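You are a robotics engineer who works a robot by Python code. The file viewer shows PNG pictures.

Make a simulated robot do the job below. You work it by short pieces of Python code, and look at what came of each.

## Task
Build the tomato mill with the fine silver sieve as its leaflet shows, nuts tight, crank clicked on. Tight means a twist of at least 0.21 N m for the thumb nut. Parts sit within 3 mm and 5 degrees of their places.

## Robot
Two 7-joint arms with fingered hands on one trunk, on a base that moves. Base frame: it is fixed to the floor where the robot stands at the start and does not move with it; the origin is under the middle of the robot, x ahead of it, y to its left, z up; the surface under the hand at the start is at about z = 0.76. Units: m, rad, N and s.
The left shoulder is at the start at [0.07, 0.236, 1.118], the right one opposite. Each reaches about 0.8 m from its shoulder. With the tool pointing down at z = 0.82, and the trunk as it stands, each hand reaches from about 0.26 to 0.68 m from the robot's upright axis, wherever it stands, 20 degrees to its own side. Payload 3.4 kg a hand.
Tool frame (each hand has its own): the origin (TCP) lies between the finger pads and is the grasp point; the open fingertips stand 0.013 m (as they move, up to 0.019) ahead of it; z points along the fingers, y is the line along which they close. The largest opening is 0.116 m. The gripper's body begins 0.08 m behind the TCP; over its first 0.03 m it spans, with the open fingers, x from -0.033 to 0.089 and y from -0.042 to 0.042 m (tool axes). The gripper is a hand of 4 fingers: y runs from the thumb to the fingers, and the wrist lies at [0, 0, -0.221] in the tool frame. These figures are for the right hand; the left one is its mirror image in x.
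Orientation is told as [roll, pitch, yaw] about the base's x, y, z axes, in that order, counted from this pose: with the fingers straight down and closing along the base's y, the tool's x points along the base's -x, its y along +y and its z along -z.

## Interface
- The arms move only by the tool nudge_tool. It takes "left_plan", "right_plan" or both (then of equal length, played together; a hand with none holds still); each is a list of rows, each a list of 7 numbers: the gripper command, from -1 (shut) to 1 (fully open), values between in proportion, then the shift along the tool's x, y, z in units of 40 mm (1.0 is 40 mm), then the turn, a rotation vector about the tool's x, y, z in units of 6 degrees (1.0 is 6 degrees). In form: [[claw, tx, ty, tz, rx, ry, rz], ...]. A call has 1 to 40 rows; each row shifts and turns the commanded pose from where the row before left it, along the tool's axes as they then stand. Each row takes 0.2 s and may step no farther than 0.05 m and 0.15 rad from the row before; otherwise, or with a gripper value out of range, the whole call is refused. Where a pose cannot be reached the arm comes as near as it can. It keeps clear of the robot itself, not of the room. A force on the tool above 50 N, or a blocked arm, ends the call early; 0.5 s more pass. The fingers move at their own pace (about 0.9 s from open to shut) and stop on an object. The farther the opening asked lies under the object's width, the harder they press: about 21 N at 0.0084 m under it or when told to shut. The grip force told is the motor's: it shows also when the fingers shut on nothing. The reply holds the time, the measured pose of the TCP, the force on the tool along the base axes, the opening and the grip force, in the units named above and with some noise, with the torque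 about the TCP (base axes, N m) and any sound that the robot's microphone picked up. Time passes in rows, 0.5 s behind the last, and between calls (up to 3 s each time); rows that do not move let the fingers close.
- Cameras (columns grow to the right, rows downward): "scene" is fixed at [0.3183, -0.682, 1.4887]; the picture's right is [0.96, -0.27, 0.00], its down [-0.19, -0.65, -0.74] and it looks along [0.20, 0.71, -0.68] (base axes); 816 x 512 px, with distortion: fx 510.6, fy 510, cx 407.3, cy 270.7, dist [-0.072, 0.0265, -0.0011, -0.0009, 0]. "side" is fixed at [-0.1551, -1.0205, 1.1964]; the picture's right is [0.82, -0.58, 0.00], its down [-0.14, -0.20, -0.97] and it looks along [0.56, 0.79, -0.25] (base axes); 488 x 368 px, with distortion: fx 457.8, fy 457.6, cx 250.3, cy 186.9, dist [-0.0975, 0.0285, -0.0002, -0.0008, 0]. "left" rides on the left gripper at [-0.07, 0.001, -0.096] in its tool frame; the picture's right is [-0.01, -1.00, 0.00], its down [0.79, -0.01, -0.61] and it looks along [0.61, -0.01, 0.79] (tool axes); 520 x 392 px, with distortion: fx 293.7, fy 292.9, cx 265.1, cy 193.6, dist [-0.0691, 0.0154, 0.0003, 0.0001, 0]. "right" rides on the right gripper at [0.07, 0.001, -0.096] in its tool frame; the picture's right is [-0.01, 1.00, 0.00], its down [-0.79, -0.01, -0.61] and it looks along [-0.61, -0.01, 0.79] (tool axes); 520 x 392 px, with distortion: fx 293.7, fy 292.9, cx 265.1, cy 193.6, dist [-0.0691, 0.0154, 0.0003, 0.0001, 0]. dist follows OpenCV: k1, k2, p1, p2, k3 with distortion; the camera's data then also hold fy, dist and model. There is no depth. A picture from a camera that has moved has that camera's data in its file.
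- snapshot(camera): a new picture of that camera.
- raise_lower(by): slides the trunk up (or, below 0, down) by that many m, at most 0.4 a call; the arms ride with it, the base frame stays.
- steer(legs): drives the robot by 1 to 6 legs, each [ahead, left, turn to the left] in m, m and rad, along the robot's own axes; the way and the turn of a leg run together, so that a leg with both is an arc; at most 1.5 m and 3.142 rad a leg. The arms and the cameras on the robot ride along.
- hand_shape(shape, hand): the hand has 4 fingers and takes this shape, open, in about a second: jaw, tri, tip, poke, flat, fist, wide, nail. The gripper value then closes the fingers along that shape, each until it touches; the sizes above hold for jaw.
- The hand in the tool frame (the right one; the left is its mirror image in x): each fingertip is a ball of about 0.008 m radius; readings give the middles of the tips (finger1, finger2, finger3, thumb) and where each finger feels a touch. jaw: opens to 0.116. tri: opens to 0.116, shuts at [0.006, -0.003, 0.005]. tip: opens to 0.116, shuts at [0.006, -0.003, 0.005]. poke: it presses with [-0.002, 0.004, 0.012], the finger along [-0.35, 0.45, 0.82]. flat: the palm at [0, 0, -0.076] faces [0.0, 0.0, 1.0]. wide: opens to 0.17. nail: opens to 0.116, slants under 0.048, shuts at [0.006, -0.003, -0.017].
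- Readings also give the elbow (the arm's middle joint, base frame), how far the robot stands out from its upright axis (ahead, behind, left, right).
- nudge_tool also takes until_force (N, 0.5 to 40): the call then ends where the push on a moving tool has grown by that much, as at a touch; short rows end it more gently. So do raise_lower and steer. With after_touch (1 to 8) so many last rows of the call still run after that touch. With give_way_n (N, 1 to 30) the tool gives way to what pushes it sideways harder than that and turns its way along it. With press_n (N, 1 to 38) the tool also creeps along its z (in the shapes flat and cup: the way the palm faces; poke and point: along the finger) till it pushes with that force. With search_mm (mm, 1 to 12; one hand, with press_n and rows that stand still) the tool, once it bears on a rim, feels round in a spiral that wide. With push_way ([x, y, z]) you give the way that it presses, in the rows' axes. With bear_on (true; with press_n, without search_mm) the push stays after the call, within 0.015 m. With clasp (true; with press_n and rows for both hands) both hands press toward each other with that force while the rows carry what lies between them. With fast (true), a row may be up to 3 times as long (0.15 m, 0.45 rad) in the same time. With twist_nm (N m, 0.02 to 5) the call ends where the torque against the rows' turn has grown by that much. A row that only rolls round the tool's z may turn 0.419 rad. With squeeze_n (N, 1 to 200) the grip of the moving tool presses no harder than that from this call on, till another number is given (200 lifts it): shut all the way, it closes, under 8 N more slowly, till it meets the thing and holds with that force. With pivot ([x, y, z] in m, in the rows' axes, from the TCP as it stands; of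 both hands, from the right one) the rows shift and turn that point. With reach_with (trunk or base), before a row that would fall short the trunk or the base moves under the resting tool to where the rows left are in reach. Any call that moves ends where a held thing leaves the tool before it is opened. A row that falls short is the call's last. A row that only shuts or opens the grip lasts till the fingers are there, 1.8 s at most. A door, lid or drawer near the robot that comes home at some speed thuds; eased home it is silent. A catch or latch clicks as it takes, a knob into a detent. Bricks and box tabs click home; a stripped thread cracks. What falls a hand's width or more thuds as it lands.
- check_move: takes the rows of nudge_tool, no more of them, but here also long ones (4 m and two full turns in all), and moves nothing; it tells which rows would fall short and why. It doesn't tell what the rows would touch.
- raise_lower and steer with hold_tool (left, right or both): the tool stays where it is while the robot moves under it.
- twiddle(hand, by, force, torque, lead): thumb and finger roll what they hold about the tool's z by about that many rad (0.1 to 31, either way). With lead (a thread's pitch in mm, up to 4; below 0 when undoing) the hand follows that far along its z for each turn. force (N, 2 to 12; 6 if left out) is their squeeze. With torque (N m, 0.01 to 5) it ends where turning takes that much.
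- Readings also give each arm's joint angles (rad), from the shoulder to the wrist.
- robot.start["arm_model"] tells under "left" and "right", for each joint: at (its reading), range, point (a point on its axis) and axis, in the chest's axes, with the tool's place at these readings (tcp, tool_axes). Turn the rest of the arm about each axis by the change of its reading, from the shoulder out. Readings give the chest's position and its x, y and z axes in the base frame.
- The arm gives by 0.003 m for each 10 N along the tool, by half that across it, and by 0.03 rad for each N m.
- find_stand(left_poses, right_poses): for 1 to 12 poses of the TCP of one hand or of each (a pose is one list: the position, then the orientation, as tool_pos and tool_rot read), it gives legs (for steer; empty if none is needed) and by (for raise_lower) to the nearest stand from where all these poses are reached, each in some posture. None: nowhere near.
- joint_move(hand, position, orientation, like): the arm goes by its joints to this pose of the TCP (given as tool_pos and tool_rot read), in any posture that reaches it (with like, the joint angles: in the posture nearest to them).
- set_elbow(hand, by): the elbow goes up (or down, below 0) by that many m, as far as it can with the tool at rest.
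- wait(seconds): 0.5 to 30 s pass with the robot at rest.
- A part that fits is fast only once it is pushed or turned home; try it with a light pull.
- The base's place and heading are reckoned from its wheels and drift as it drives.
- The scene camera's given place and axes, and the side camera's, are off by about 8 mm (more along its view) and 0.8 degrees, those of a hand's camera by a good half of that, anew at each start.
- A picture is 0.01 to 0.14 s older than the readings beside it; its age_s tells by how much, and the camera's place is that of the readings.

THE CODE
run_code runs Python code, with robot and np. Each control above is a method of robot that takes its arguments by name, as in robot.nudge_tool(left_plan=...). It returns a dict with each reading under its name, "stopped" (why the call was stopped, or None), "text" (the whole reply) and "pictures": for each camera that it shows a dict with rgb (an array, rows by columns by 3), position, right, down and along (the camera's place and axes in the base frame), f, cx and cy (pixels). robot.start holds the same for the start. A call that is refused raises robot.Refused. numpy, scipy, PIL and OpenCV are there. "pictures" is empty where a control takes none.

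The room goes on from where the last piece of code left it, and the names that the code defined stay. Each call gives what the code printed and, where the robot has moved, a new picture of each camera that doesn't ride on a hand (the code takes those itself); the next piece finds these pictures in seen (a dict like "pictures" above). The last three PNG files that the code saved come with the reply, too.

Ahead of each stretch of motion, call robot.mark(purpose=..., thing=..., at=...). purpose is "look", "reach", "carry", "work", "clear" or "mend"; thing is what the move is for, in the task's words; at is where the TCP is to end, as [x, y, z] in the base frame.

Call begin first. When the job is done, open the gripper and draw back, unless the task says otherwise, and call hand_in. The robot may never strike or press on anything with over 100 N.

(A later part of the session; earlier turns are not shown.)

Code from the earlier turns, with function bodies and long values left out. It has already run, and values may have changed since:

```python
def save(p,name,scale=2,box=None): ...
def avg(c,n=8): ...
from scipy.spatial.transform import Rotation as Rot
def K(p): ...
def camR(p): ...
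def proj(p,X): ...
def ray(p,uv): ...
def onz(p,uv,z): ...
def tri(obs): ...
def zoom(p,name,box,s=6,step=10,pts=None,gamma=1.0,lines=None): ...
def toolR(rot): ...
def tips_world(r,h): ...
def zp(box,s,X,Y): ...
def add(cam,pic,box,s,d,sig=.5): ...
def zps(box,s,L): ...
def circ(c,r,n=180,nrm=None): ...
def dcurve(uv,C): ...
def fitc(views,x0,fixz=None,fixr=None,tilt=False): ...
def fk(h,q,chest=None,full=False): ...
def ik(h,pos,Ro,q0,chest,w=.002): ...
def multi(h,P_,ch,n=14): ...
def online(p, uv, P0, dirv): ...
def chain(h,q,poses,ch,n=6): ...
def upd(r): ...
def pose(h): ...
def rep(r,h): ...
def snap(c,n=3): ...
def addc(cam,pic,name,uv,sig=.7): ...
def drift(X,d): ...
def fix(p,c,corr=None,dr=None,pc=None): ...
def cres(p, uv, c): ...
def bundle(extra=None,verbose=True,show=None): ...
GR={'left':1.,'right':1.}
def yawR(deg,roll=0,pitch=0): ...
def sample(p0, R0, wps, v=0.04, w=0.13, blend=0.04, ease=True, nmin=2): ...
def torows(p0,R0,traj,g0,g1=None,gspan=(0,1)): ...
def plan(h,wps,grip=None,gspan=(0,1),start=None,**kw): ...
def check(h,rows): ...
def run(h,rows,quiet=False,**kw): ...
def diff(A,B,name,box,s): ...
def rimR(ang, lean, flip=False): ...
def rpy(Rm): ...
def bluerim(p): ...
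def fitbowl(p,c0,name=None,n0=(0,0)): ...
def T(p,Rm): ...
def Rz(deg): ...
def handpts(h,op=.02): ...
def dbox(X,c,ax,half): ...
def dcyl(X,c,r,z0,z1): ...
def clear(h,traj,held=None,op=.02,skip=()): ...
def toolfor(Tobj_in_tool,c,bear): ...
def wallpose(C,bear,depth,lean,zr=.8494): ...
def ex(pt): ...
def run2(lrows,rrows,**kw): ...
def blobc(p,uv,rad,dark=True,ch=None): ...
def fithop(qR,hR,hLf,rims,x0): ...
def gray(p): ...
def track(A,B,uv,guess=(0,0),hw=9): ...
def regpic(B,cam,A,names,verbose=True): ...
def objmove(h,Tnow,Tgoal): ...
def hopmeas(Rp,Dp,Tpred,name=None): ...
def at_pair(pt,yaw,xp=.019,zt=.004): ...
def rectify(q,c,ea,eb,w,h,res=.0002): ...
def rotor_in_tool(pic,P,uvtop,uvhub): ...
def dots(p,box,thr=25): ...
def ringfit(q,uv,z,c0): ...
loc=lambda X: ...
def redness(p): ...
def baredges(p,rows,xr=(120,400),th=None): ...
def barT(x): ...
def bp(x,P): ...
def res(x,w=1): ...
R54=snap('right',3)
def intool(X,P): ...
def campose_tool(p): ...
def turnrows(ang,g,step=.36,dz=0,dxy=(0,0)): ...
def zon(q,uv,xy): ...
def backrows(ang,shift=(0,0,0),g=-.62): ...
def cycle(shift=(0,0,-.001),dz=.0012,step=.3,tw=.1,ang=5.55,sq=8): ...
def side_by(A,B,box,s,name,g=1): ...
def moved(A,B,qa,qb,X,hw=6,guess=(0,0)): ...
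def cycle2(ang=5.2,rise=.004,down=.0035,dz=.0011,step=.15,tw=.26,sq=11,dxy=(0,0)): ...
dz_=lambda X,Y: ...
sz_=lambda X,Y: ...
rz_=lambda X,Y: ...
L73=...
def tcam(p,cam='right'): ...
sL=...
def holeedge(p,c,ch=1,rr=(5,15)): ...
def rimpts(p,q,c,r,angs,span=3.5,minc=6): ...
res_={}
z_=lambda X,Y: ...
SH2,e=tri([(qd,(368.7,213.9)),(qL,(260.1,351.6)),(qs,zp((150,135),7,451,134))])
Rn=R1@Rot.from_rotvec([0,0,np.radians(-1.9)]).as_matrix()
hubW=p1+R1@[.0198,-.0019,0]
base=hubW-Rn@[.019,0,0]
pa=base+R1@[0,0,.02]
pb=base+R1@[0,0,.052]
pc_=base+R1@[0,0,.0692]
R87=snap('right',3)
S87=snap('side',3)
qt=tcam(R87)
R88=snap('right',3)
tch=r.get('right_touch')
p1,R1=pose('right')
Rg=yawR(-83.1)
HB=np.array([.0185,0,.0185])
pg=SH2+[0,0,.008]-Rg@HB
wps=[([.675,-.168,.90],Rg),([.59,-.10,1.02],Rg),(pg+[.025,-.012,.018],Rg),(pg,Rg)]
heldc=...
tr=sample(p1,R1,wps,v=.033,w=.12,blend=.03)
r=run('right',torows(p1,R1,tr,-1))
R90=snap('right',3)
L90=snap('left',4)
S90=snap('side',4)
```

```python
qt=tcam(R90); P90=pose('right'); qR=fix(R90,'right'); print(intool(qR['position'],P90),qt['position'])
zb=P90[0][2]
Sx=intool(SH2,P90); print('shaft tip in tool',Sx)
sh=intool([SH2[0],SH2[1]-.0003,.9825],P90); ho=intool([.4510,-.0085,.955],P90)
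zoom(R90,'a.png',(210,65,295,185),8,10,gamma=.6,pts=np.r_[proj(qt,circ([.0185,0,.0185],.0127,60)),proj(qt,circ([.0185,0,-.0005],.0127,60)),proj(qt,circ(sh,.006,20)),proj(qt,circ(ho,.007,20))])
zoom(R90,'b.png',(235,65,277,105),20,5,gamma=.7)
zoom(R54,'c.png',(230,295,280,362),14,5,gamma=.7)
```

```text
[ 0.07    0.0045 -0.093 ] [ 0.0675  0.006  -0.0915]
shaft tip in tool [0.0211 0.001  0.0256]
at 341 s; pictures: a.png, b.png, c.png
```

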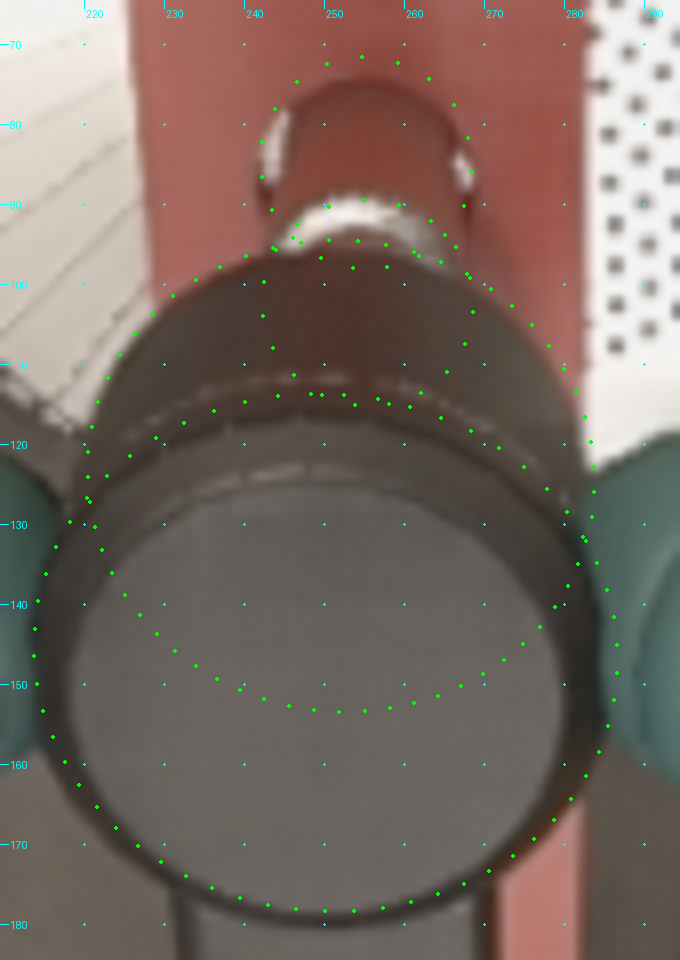

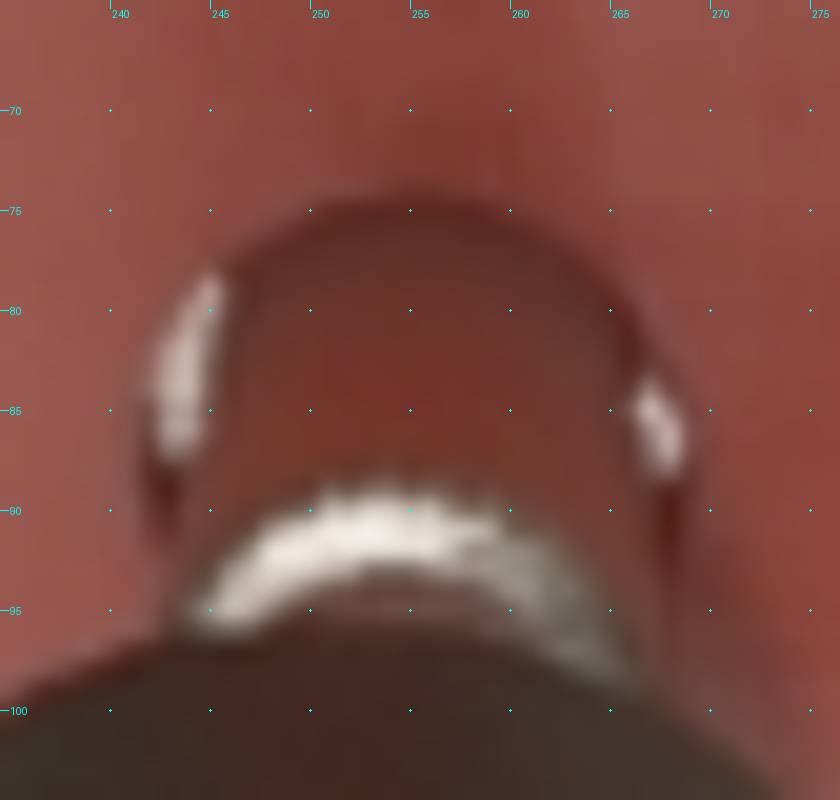

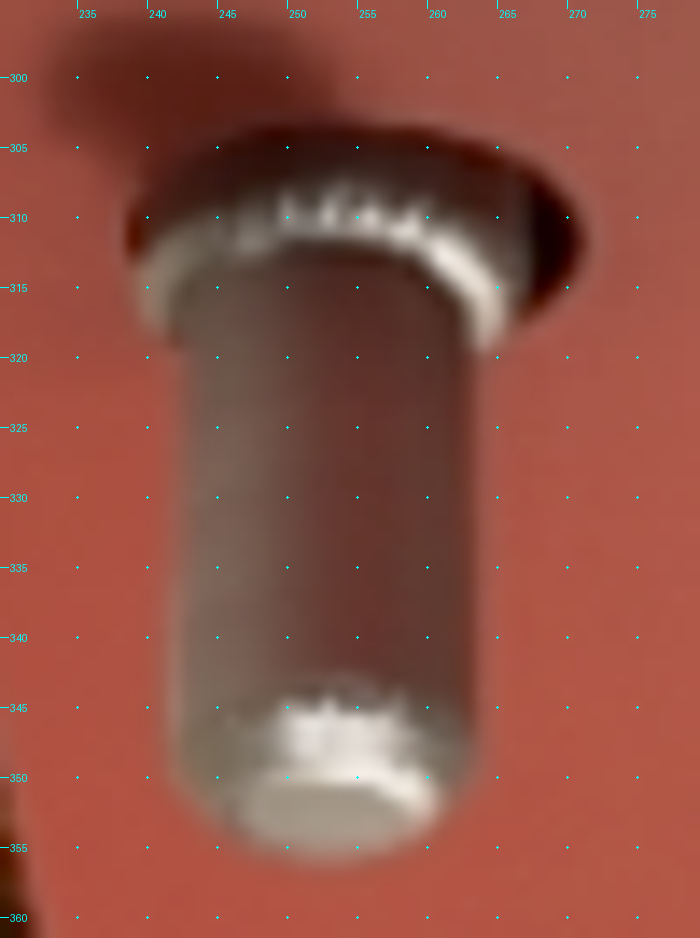

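```python
rows=[[-1,.0023/.04,.001/.04,.002/.04,0,0,0]]+[[-1,0,0,.0018/.04,0,0,0]]*12
robot.mark(purpose='carry',thing='crank',at=[.454,-.0265,1.0])
r=run('right',rows,until_force=4,squeeze_n=200); print(r['right_fingertips'])
R91=snap('right',3); L91=snap('left',4); S91=snap('side',4)
side_by(R90,R91,(190,60,310,392),3,'t.png',.6); zoom(L91,'b.png',(230,315,295,392),12,10,gamma=.6); zoom(S91,'c.png',(190,120,260,180),15,10,gamma=.6)
```

```text
t 344.4 stopped: stopped in row 13 (right hand): the force on the tool changed by as much as was asked; the commanded pose now lies on the row's line, as far along as the tool got
   tool_pos [0.4528, -0.0259, 1.0002]
   tool_rot [0.001, 0.0, -1.445]
   contact_force [0.5, -1.1, 0.1]
   ft_torque [-0.02, -0.03, 0.02]
   opening 0.0195
   gripper_force 20.8
   joint angles [1.765, 0.438, -1.435, 1.988, 1.817, -1.696, 1.449]
  + right_touch [[0.0169, 0.0136, 0.0038], [-0.0188, 0.0078, 0.0041], [-0.0187, -0.0087, 0.0046], [0.0171, -0.0129, 0.003]]
  + right joints allow a turn about the tool's z of [1.571, -4.363]
  + heard snap
  + stopped in row 13 (right hand) the force on the tool changed by as much as was asked; the commanded pose now lies on the row's line, as far along as the tool got
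[[0.019, 0.0173, 0.0045], [-0.0194, 0.0126, 0.0039], [-0.0192, -0.0124, 0.0042], [0.019, -0.0168, 0.0046]]
at 344 s; pictures: scene, side, t.png, b.png, c.png
```

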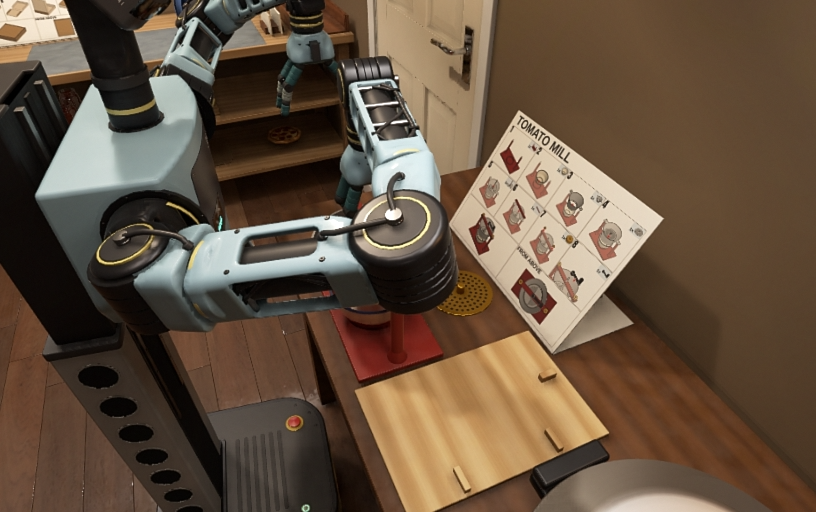

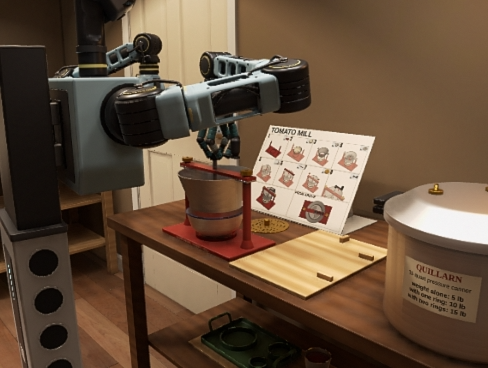

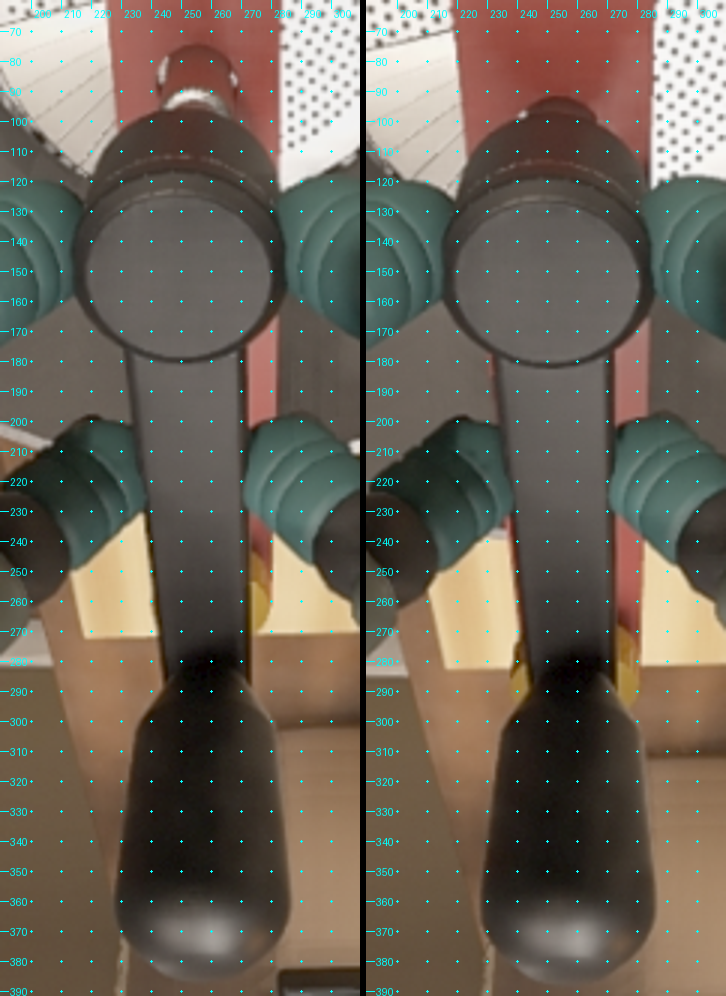

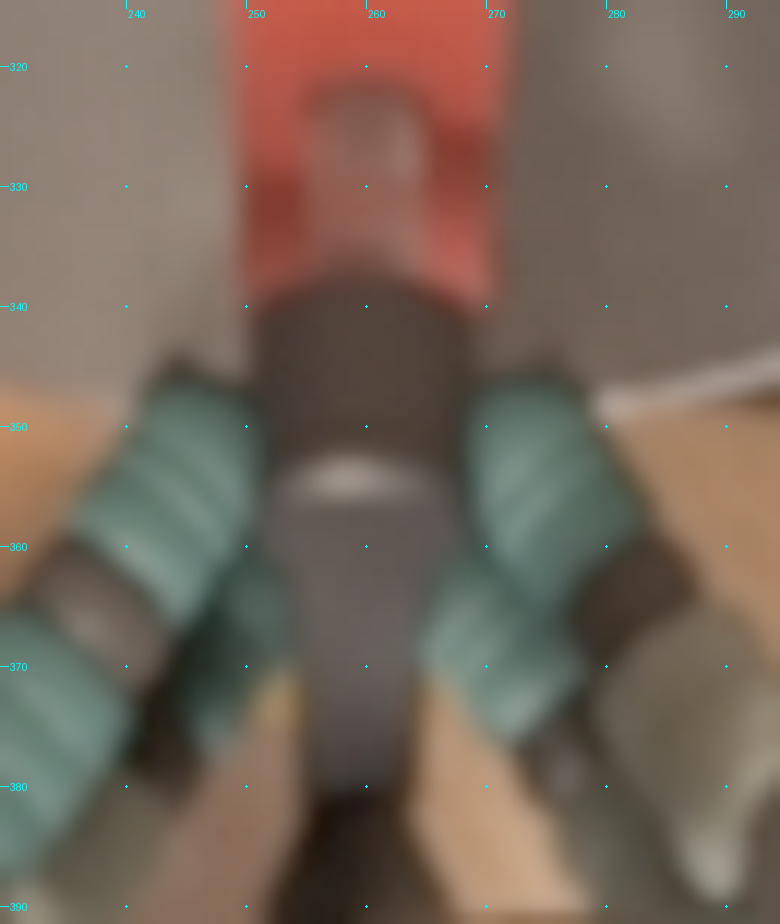

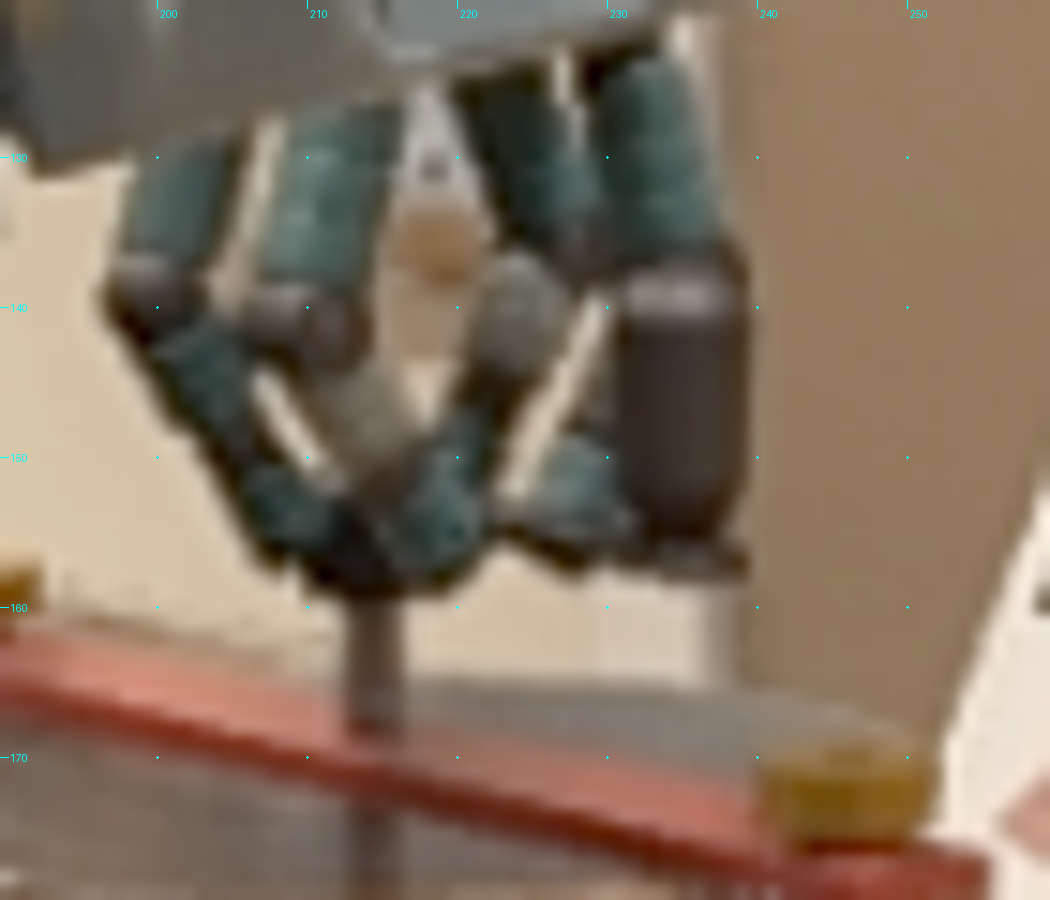

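```python
robot.mark(purpose='work',thing='crank',at=[.453,-.026,.999])
r=run('right',[[-1,0,0,.0008/.04,0,0,0]]*6,until_force=8); zpress=r['right_tool_pos'][2]
L92=snap('left',4); R92=snap('right',4); S92=snap('side',4)
side_by(R91,R92,(150,0,370,392),2.5,'t.png',.6)
```

```text
t 346.5 stopped: stopped in row 6 (right hand): the force on the tool changed by as much as was asked; the commanded pose now lies on the row's line, as far along as the tool got
   tool_pos [0.4533, -0.0252, 0.9997]
   tool_rot [0.001, 0.0, -1.443]
   contact_force [0.9, -1.0, 2.9]
   ft_torque [-0.07, -0.04, 0.01]
   opening 0.0201
   gripper_force 21.0
   joint angles [1.763, 0.435, -1.435, 1.983, 1.815, -1.696, 1.447]
  + right_touch [[0.017, 0.0126, 0.0051], [-0.0181, 0.0076, 0.0039], [-0.0192, -0.0076, 0.0039], [0.0166, -0.0124, 0.0025]]
  + right joints allow a turn about the tool's z of [1.571, -4.363]
  + stopped in row 6 (right hand) the force on the tool changed by as much as was asked; the commanded pose now lies on the row's line, as far along as the tool got
at 347 s; pictures: scene, side, t.png
```

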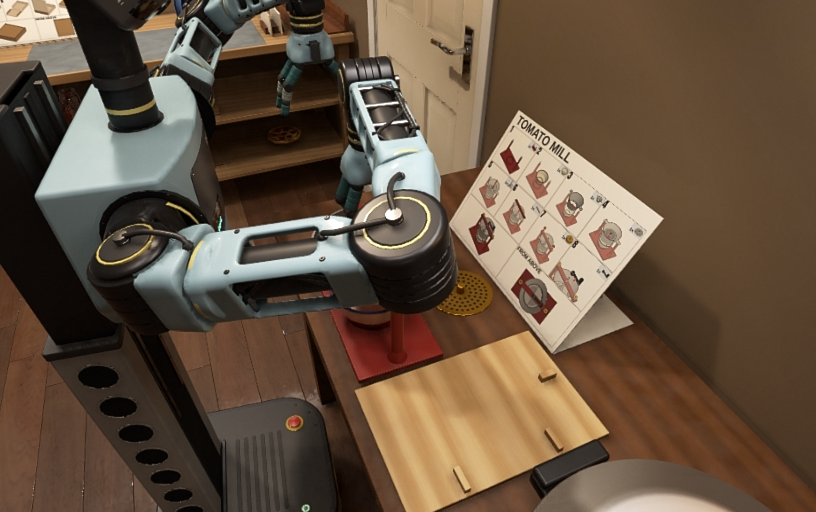

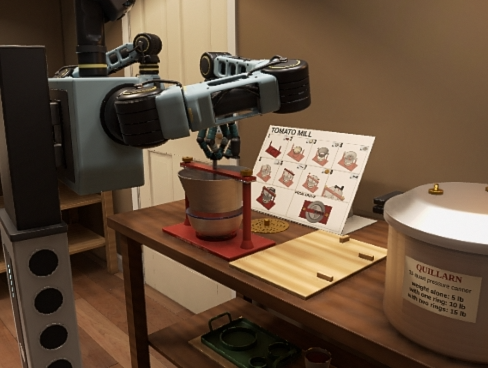

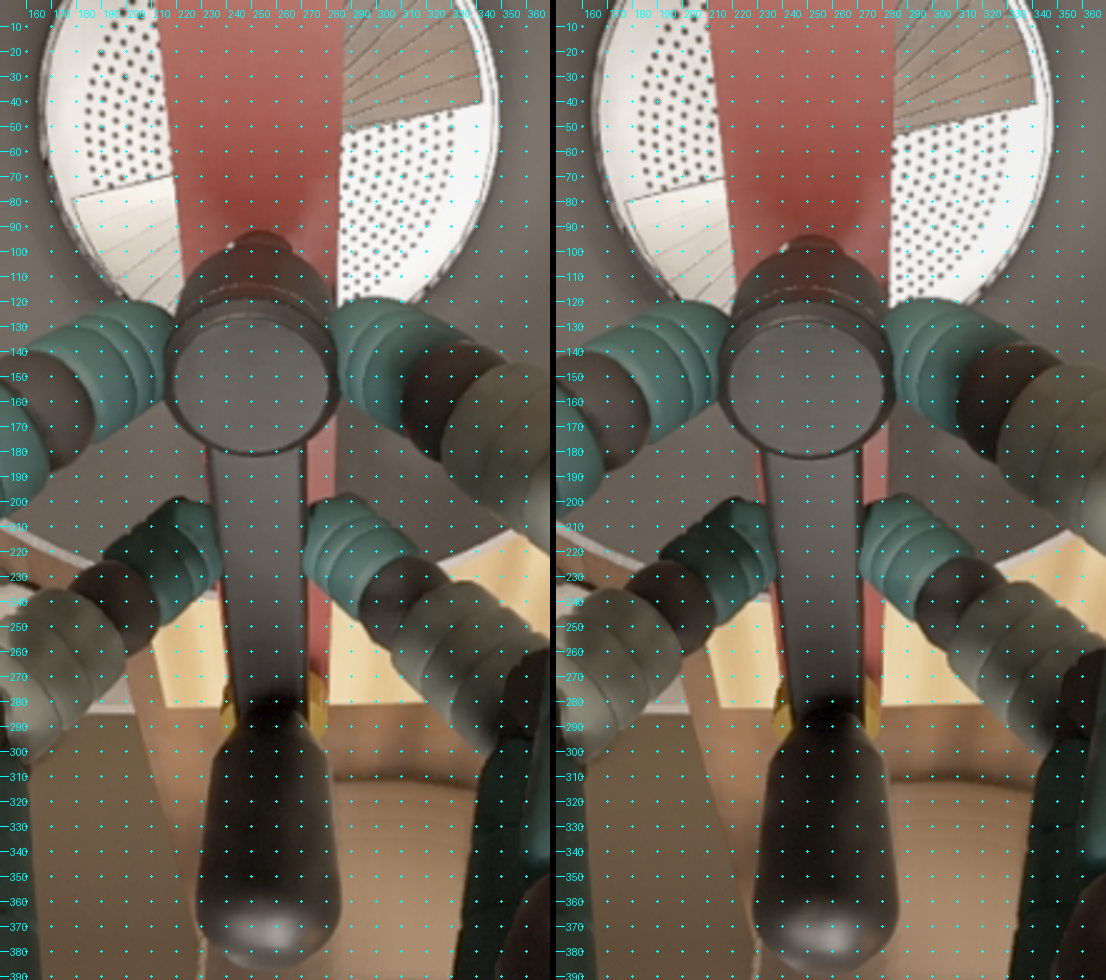

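```python
r=run('right',[[-1,0,0,-.0011/.04,0,0,0]]*3+[[-1,0,0,0,0,0,0]]*3,until_force=9)
L93=snap('left',5); R93=snap('right',4); S93=snap('side',4)
for nm,uv in (('blade L',(232,283)),('blade R',(287,282)),('hub top',(258.5,354)),('nut',(261,274)),('bar hole',(260,322)),('plate',(211,157))): 
    u,sc=track(L92,L93,uv,(0,0),hw=6); print(nm,(u-uv).round(2),round(sc,3))
for nm,uv in (('blade corner a',(342,40)),('blade corner b',(178,80)),('sieve dots a',(305,85)),('sieve dots b',(198,35)),('bar hole',(253,93))): 
    u,sc=track(R92,R93,uv,(0,0),hw=6); print(nm,(u-uv).round(2),round(sc,3))
side_by(L92,L93,(210,260,310,375),7,'t.png',.8)
```

```text
t 347.9 stopped: None
   tool_pos [0.4536, -0.0259, 1.0014]
   tool_rot [0.001, 0.0, -1.445]
   contact_force [0.7, 0.2, -1.2]
   ft_torque [-0.04, 0.0, -0.04]
   opening 0.02
   gripper_force 14.7
   joint angles [1.765, 0.438, -1.431, 1.983, 1.819, -1.7, 1.447]
  + left_mean force [0.17, 0.23, -0.31]
  + right_mean force [0.01, 0.0, -1.77]
  + right_touch [[0.0175, 0.013, 0.0037], [-0.0187, 0.0076, 0.0034], [-0.0198, -0.0078, 0.0042], [0.0174, -0.0132, 0.003]]
  + right joints allow a turn about the tool's z of [1.571, -4.363]
blade L [-0.75  0.12] 0.998
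blade R [-0.38  0.  ] 0.998
hub top [-0.12  1.5 ] 0.998
nut [-0.12  0.  ] 0.992
bar hole [0.12 0.25] 0.934
plate [-0.12 -0.12] 0.999
blade corner a [-0.5 -2.5] 0.981
blade corner b [ 0.38 -1.38] 0.976
sieve dots a [-0.12 -2.  ] 0.98
sieve dots b [ 0.38 -1.88] 0.989
bar hole [ 0.  -3.5] 0.967
at 348 s; pictures: scene, side, t.png
```

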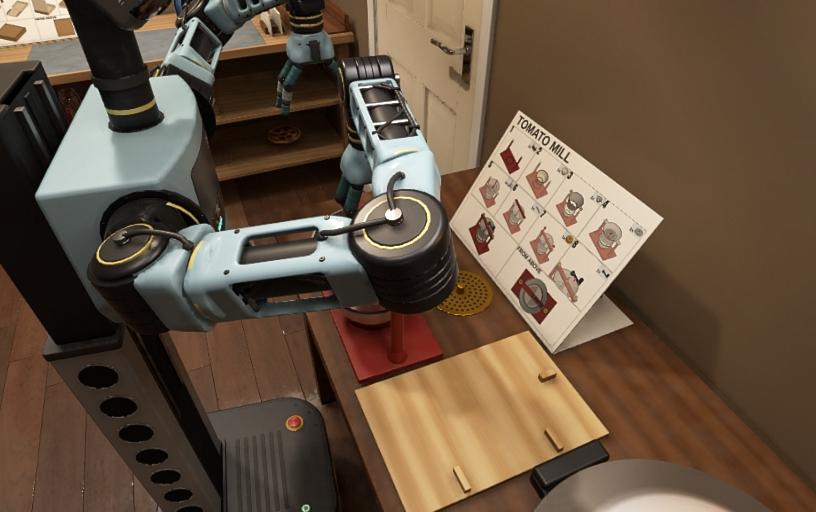

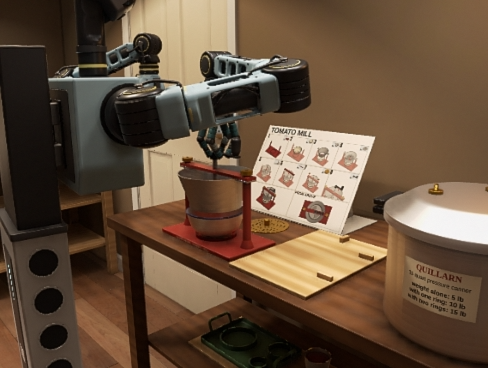

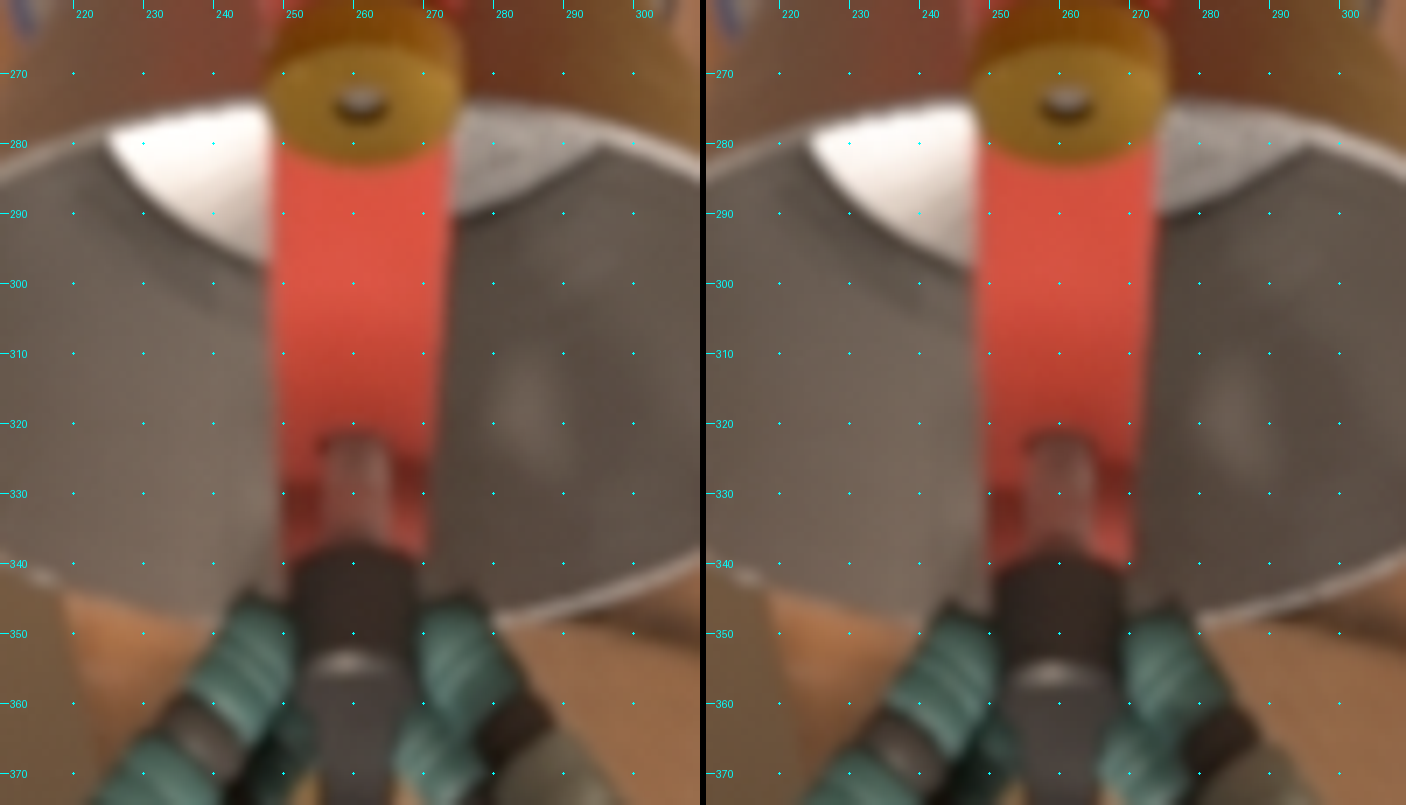

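```python
r=run('right',[[-1,0,0,.0008/.04,0,0,0]]*4,until_force=3,quiet=True); print(r['stopped'],r['right_tool_pos'],r['right_contact_force'])
p1,R1=pose('right'); pend=np.array([.43,-.27,1.08])
robot.mark(purpose='clear',thing='crank',at=[float(x) for x in pend])
r=run('right',[[-.25,0,0,0,0,0,0]],quiet=True); print(r['right_opening'],r['right_contact_force'])
wps=[(p1+[0,0,.088],R1),([.44,-.15,1.095],R1),(pend,R1)]
tr=sample(p1,R1,wps,v=.03,blend=.02); print([t[0].round(3) for t in tr])
rows=torows(p1,R1,tr,-.25,1.0,(.4,1))
c=robot.check_move(right_plan=rows); print(c['text'][:150])
if 'every row' in c['text']:
    r=run('right',rows)
L94=snap('left',5); R94=snap('right',3); S94=snap('side',5); D94=snap('scene',5)
zoom(L94,'a.png',(170,140,350,392),4.5,10); zoom(S94,'b.png',(150,120,290,270),7,10); zoom(D94,'c.png',(295,165,460,390),5,10)
```

```text
None [0.4537, -0.0244, 0.9996] [-0.8, 0.1, -0.7]
0.0447 [0.6, 0.2, 0.3]
[array([ 0.454, -0.024,  1.009]), array([ 0.454, -0.024,  1.03 ]), array([ 0.454, -0.024,  1.057]), array([ 0.453, -0.029,  1.081]), array([ 0.451, -0.049,  1.089]), array([ 0.448, -0.076,  1.091]), array([ 0.445, -0.104,  1.092]), array([ 0.442, -0.131,  1.094]), array([ 0.439, -0.158,  1.094]), array([ 0.437, -0.186,  1.091]), array([ 0.435, -0.213,  1.087]), array([ 0.432, -0.24 ,  1.084]), array([ 0.431, -0.26 ,  1.081]), array([ 0.43, -0.27,  1.08])]
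every row is in reach
right fingertips at the last pose, as now bent (base frame): [[0.457, -0.248, 1.076], [0.462, -0.286, 1.075], [0.404, -0.293, 1.
t 353.4 stopped: None
   tool_pos [0.4298, -0.2712, 1.0789]
   tool_rot [0.002, 0.002, -1.446]
   contact_force [-0.3, 0.0, 0.6]
   ft_torque [-0.02, -0.01, 0.0]
   opening 0.1153
   gripper_force 0.1
   joint angles [1.972, 1.288, -1.351, 2.196, 2.044, -1.974, 0.892]
  + right joints allow a turn about the tool's z of [2.094, -3.84]
at 353 s; pictures: scene, side, a.png, b.png, c.png
```

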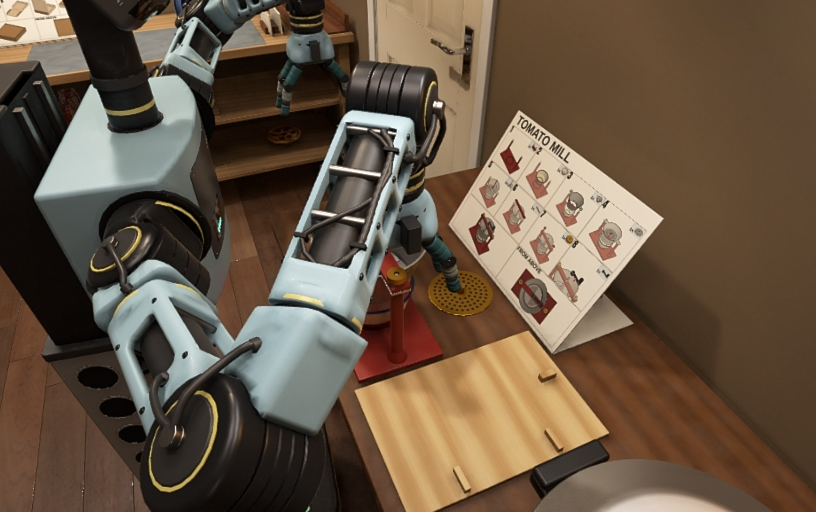

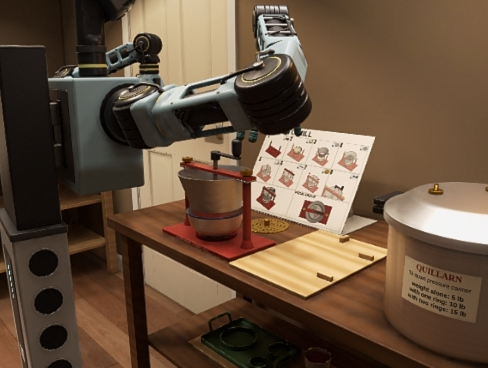

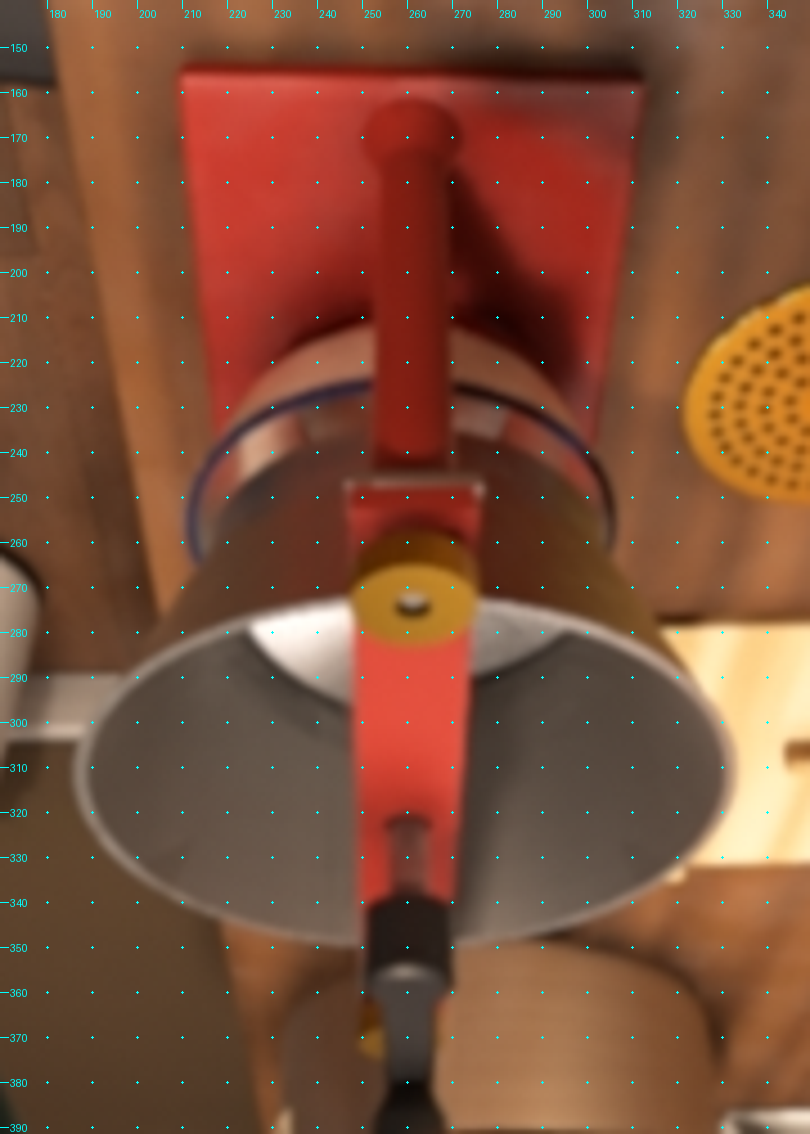

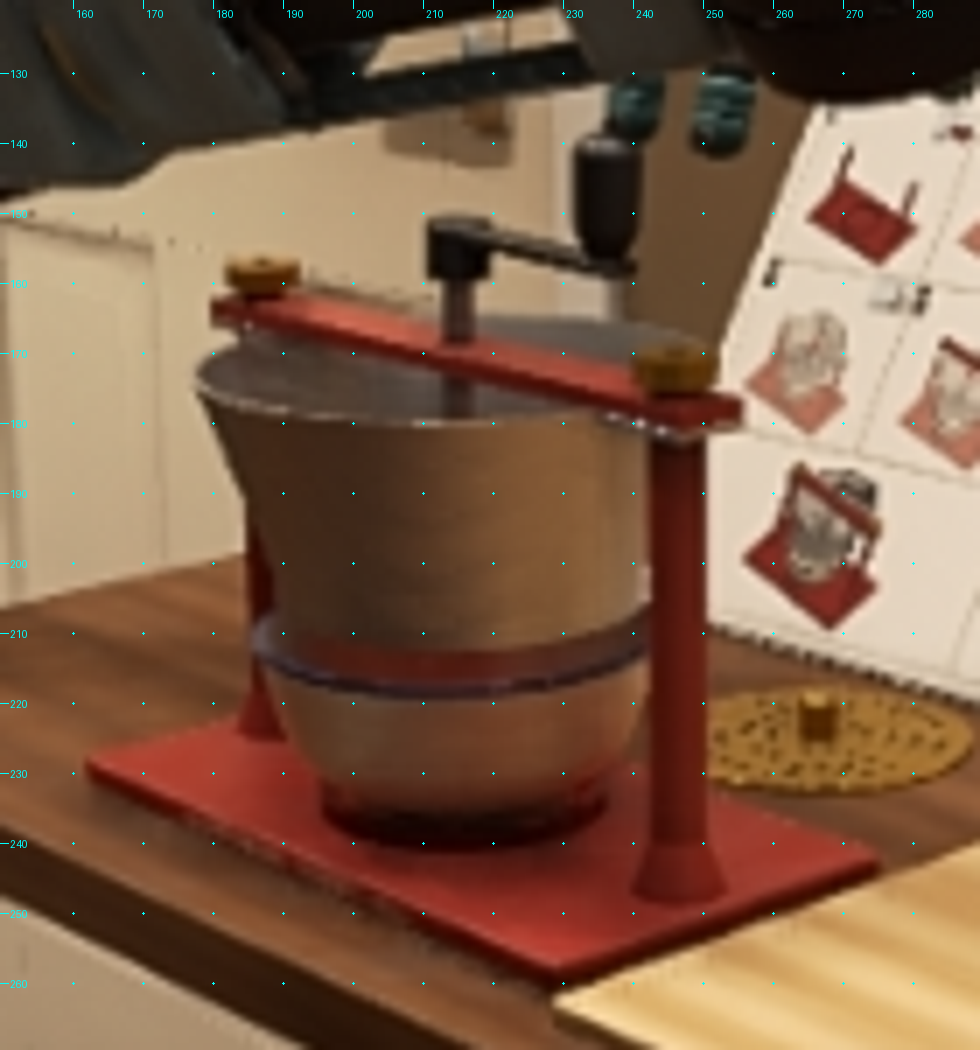

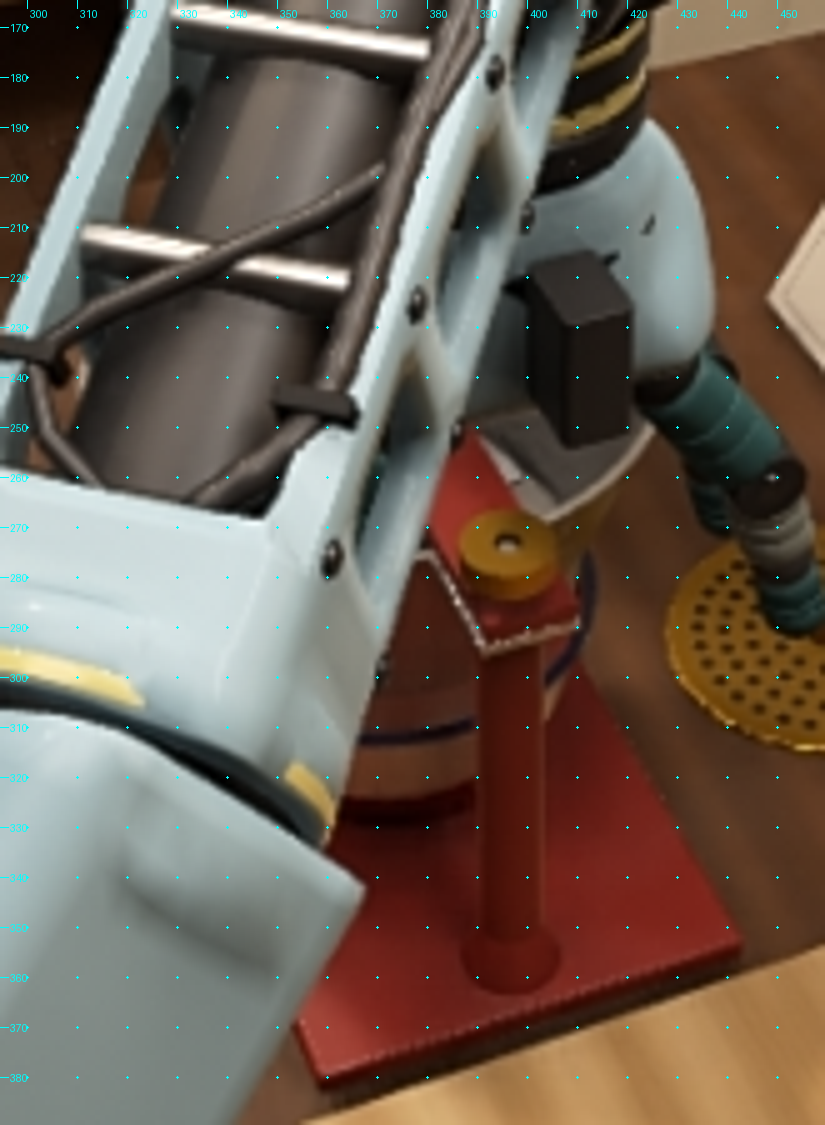

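```python
qL=regpic(L94,'left',L73,['gp',[.355,.128,.772],[.511,.148,.772],'bFL']); qs=fix(S94,'side'); qd=fix(D94,'scene')
side_by(S91,S94,(200,135,250,175),15,'t.png',.6)
zoom(L94,'a.png',(240,315,280,365),16,5,gamma=.7)
def span(p,v,u0,u1,ch=0):
    g=p['rgb'][v,u0:u1,ch].astype(float); t=(g.min()+min(g[0],g[-1]))/2; m=np.where(g<t)[0]; i,j=m[0],m[-1]
    return u0+i-(t-g[i])/(g[i-1]-g[i]),u0+j+(t-g[j])/(g[j+1]-g[j])
a=span(L94,344,249,273); b=span(S94,156,207,223); print(a,b)
cen=np.array([.4509,-.0082]); 
from scipy.optimize import least_squares
f=lambda x:[proj(qL,[x[0],x[1],.985])[0,0]-np.mean(a),proj(qs,[x[0],x[1],.989])[0,0]-np.mean(b)]
s=least_squares(f,cen,x_scale=.001); print('hub',s.x,s.x-cen)
nl=onz(qL,(261,273.5),.9695).ravel(); nr=onz(qd,zp((295,165),5,508,543),.9695).ravel(); print('nuts',nl,nr,(nl+nr)/2)
x=res_['after'][0].copy()
for it in range(3):
    A_=rimpts(L94,qL,x[:3],x[3],list(range(14,80,4))+list(range(114,180,4))); B_=rimpts(S94,qs,x[:3],x[3],range(160,295,4)); x,e=fitc([(qL,A_),(qs,B_)],x,fixr=.0762)
print('bowl',x,e,x[:2]-cen)
```

```text
reg 4 [ 0.0014 -0.0012  0.0011  0.0002  0.0001  0.0003] 0.15
(np.float64(251.83333333333334), np.float64(269.23333333333335)) (np.float64(210.91904761904763), np.float64(219.26470588235293))
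hub [ 0.4526 -0.0112] [ 0.0017 -0.003 ]
nuts [0.436  0.1139 0.9695] [ 0.4665 -0.1312  0.9695] [ 0.4512 -0.0086  0.9695]
bowl [ 0.4497 -0.0109  0.8443  0.0762] 0.25 [-0.0012 -0.0027]
at 353 s; pictures: t.png, a.png
```

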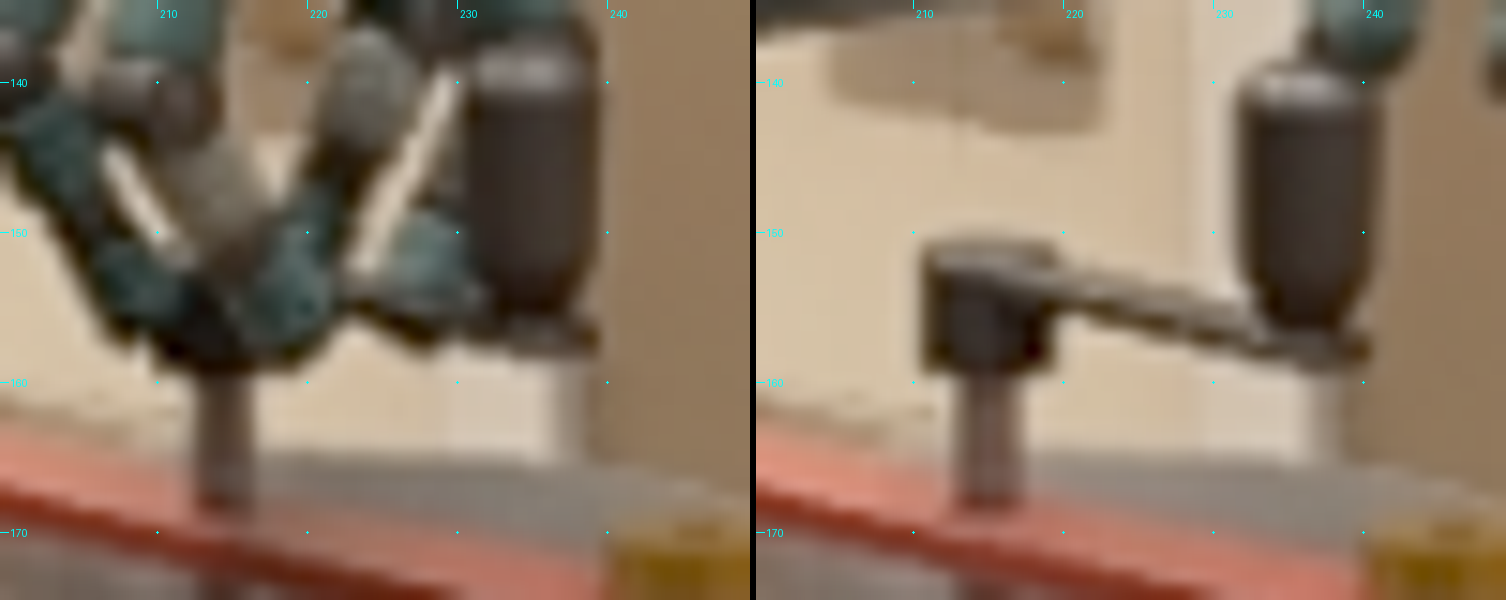

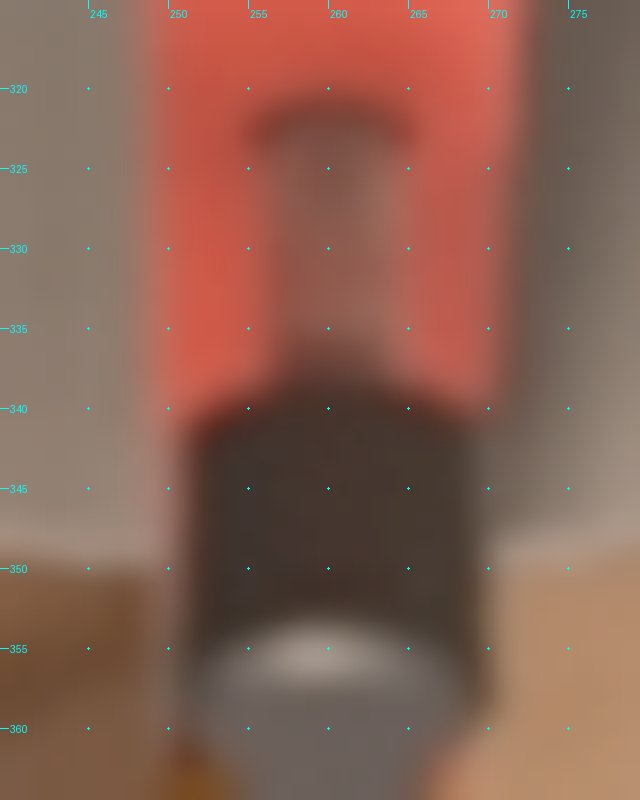

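```python
S95=snap('side',8); L95=snap('left',8)
qs=fix(S95,'side'); qL=regpic(L95,'left',L73,['gp',[.355,.128,.772],[.511,.148,.772],'bFL'])
def span2(p,v,u0,u1,fn):
    g=fn(p['rgb'][v,u0:u1].astype(float)); lo=np.percentile(g[3:-3],30); m=np.where(g<(lo+min(g[0],g[-1]))/2)[0]; i,j=m[0],m[-1]
    tl=(g[max(i-2,0)]+g[i+2])/2; tr=(g[min(j+2,len(g)-1)]+g[j-2])/2
    x=np.arange(len(g)); gl=g[max(i-2,0):i+3]; gr=g[j-2:j+3]
    return u0+max(i-2,0)-.5+np.clip((gl-gl[-1])/(gl[0]-gl[-1]),0,1).sum(), u0+j-2-.5+np.clip((gr[-1]-gr)/(gr[-1]-gr[0]),0,1).sum()
B=lambda a:a[...,2]
print('side hub',[np.round(span2(S95,v,206,224,B),2) for v in (156,157,158)])
print('side left nut',[np.round(span2(S95,v,177,197,B),2) for v in (158,159)],proj(qs,[*sL[:2],.965]))
print('side right post',[np.round(span2(S95,v,238,255,B),2) for v in (196,200)],proj(qs,[.466,-.132,.915]),proj(qs,[.466,-.132,.90]))
print('side shaft',[np.round(span2(S95,v,208,222,B),2) for v in (161,162,163)])
cen=np.array([.4507,-.00825]); print('centre ->',proj(qs,[*cen,.989]),proj(qs,[*cen,.973]),proj(qL,[*cen,.985]),proj(qL,[*sL[:2],.9695]),proj(qL,[.466,-.132,.9695]))
zoom(S95,'a.png',(175,145,260,205),13,5,gamma=.7,pts=np.r_[proj(qs,circ([*cen,.9805],.0122,40)),proj(qs,circ([*cen,1.0],.0122,40)),proj(qs,circ([*sL[:2],.9695],.015,40)),proj(qs,circ([.466,-.132,.9695],.015,40))])
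zoom(L95,'b.png',(235,255,285,385),8,10,gamma=.7,pts=np.r_[proj(qL,circ([*cen,.9805],.0122,40)),proj(qL,circ([*cen,1.0],.0122,40)),proj(qL,circ([*sL[:2],.9695],.015,40)),proj(qL,circ([.466,-.132,.9695],.015,40))])
```

```text
reg 4 [ 0.0014 -0.0012  0.0011  0.0002  0.0001  0.0003] 0.15
side hub [array([210.32, 219.71]), array([210.32, 219.63]), array([210.31, 219.63])]
side left nut [array([181.46, 192.32]), array([181.77, 192.04])] [[186.7712 158.9751]]
side right post [array([242.08, 250.32]), array([242.31, 250.32])] [[246.0214 192.1924]] [[246.0648 198.0804]]
side shaft [array([212.84, 217.09]), array([212.9 , 217.16]), array([212.79, 217.06])]
centre -> [[213.8746 156.1168]] [[214.0162 162.1297]] [[259.3722 343.1144]] [[260.6718 272.5097]] [[258.5894 369.6141]]
at 353 s; pictures: a.png, b.png
```

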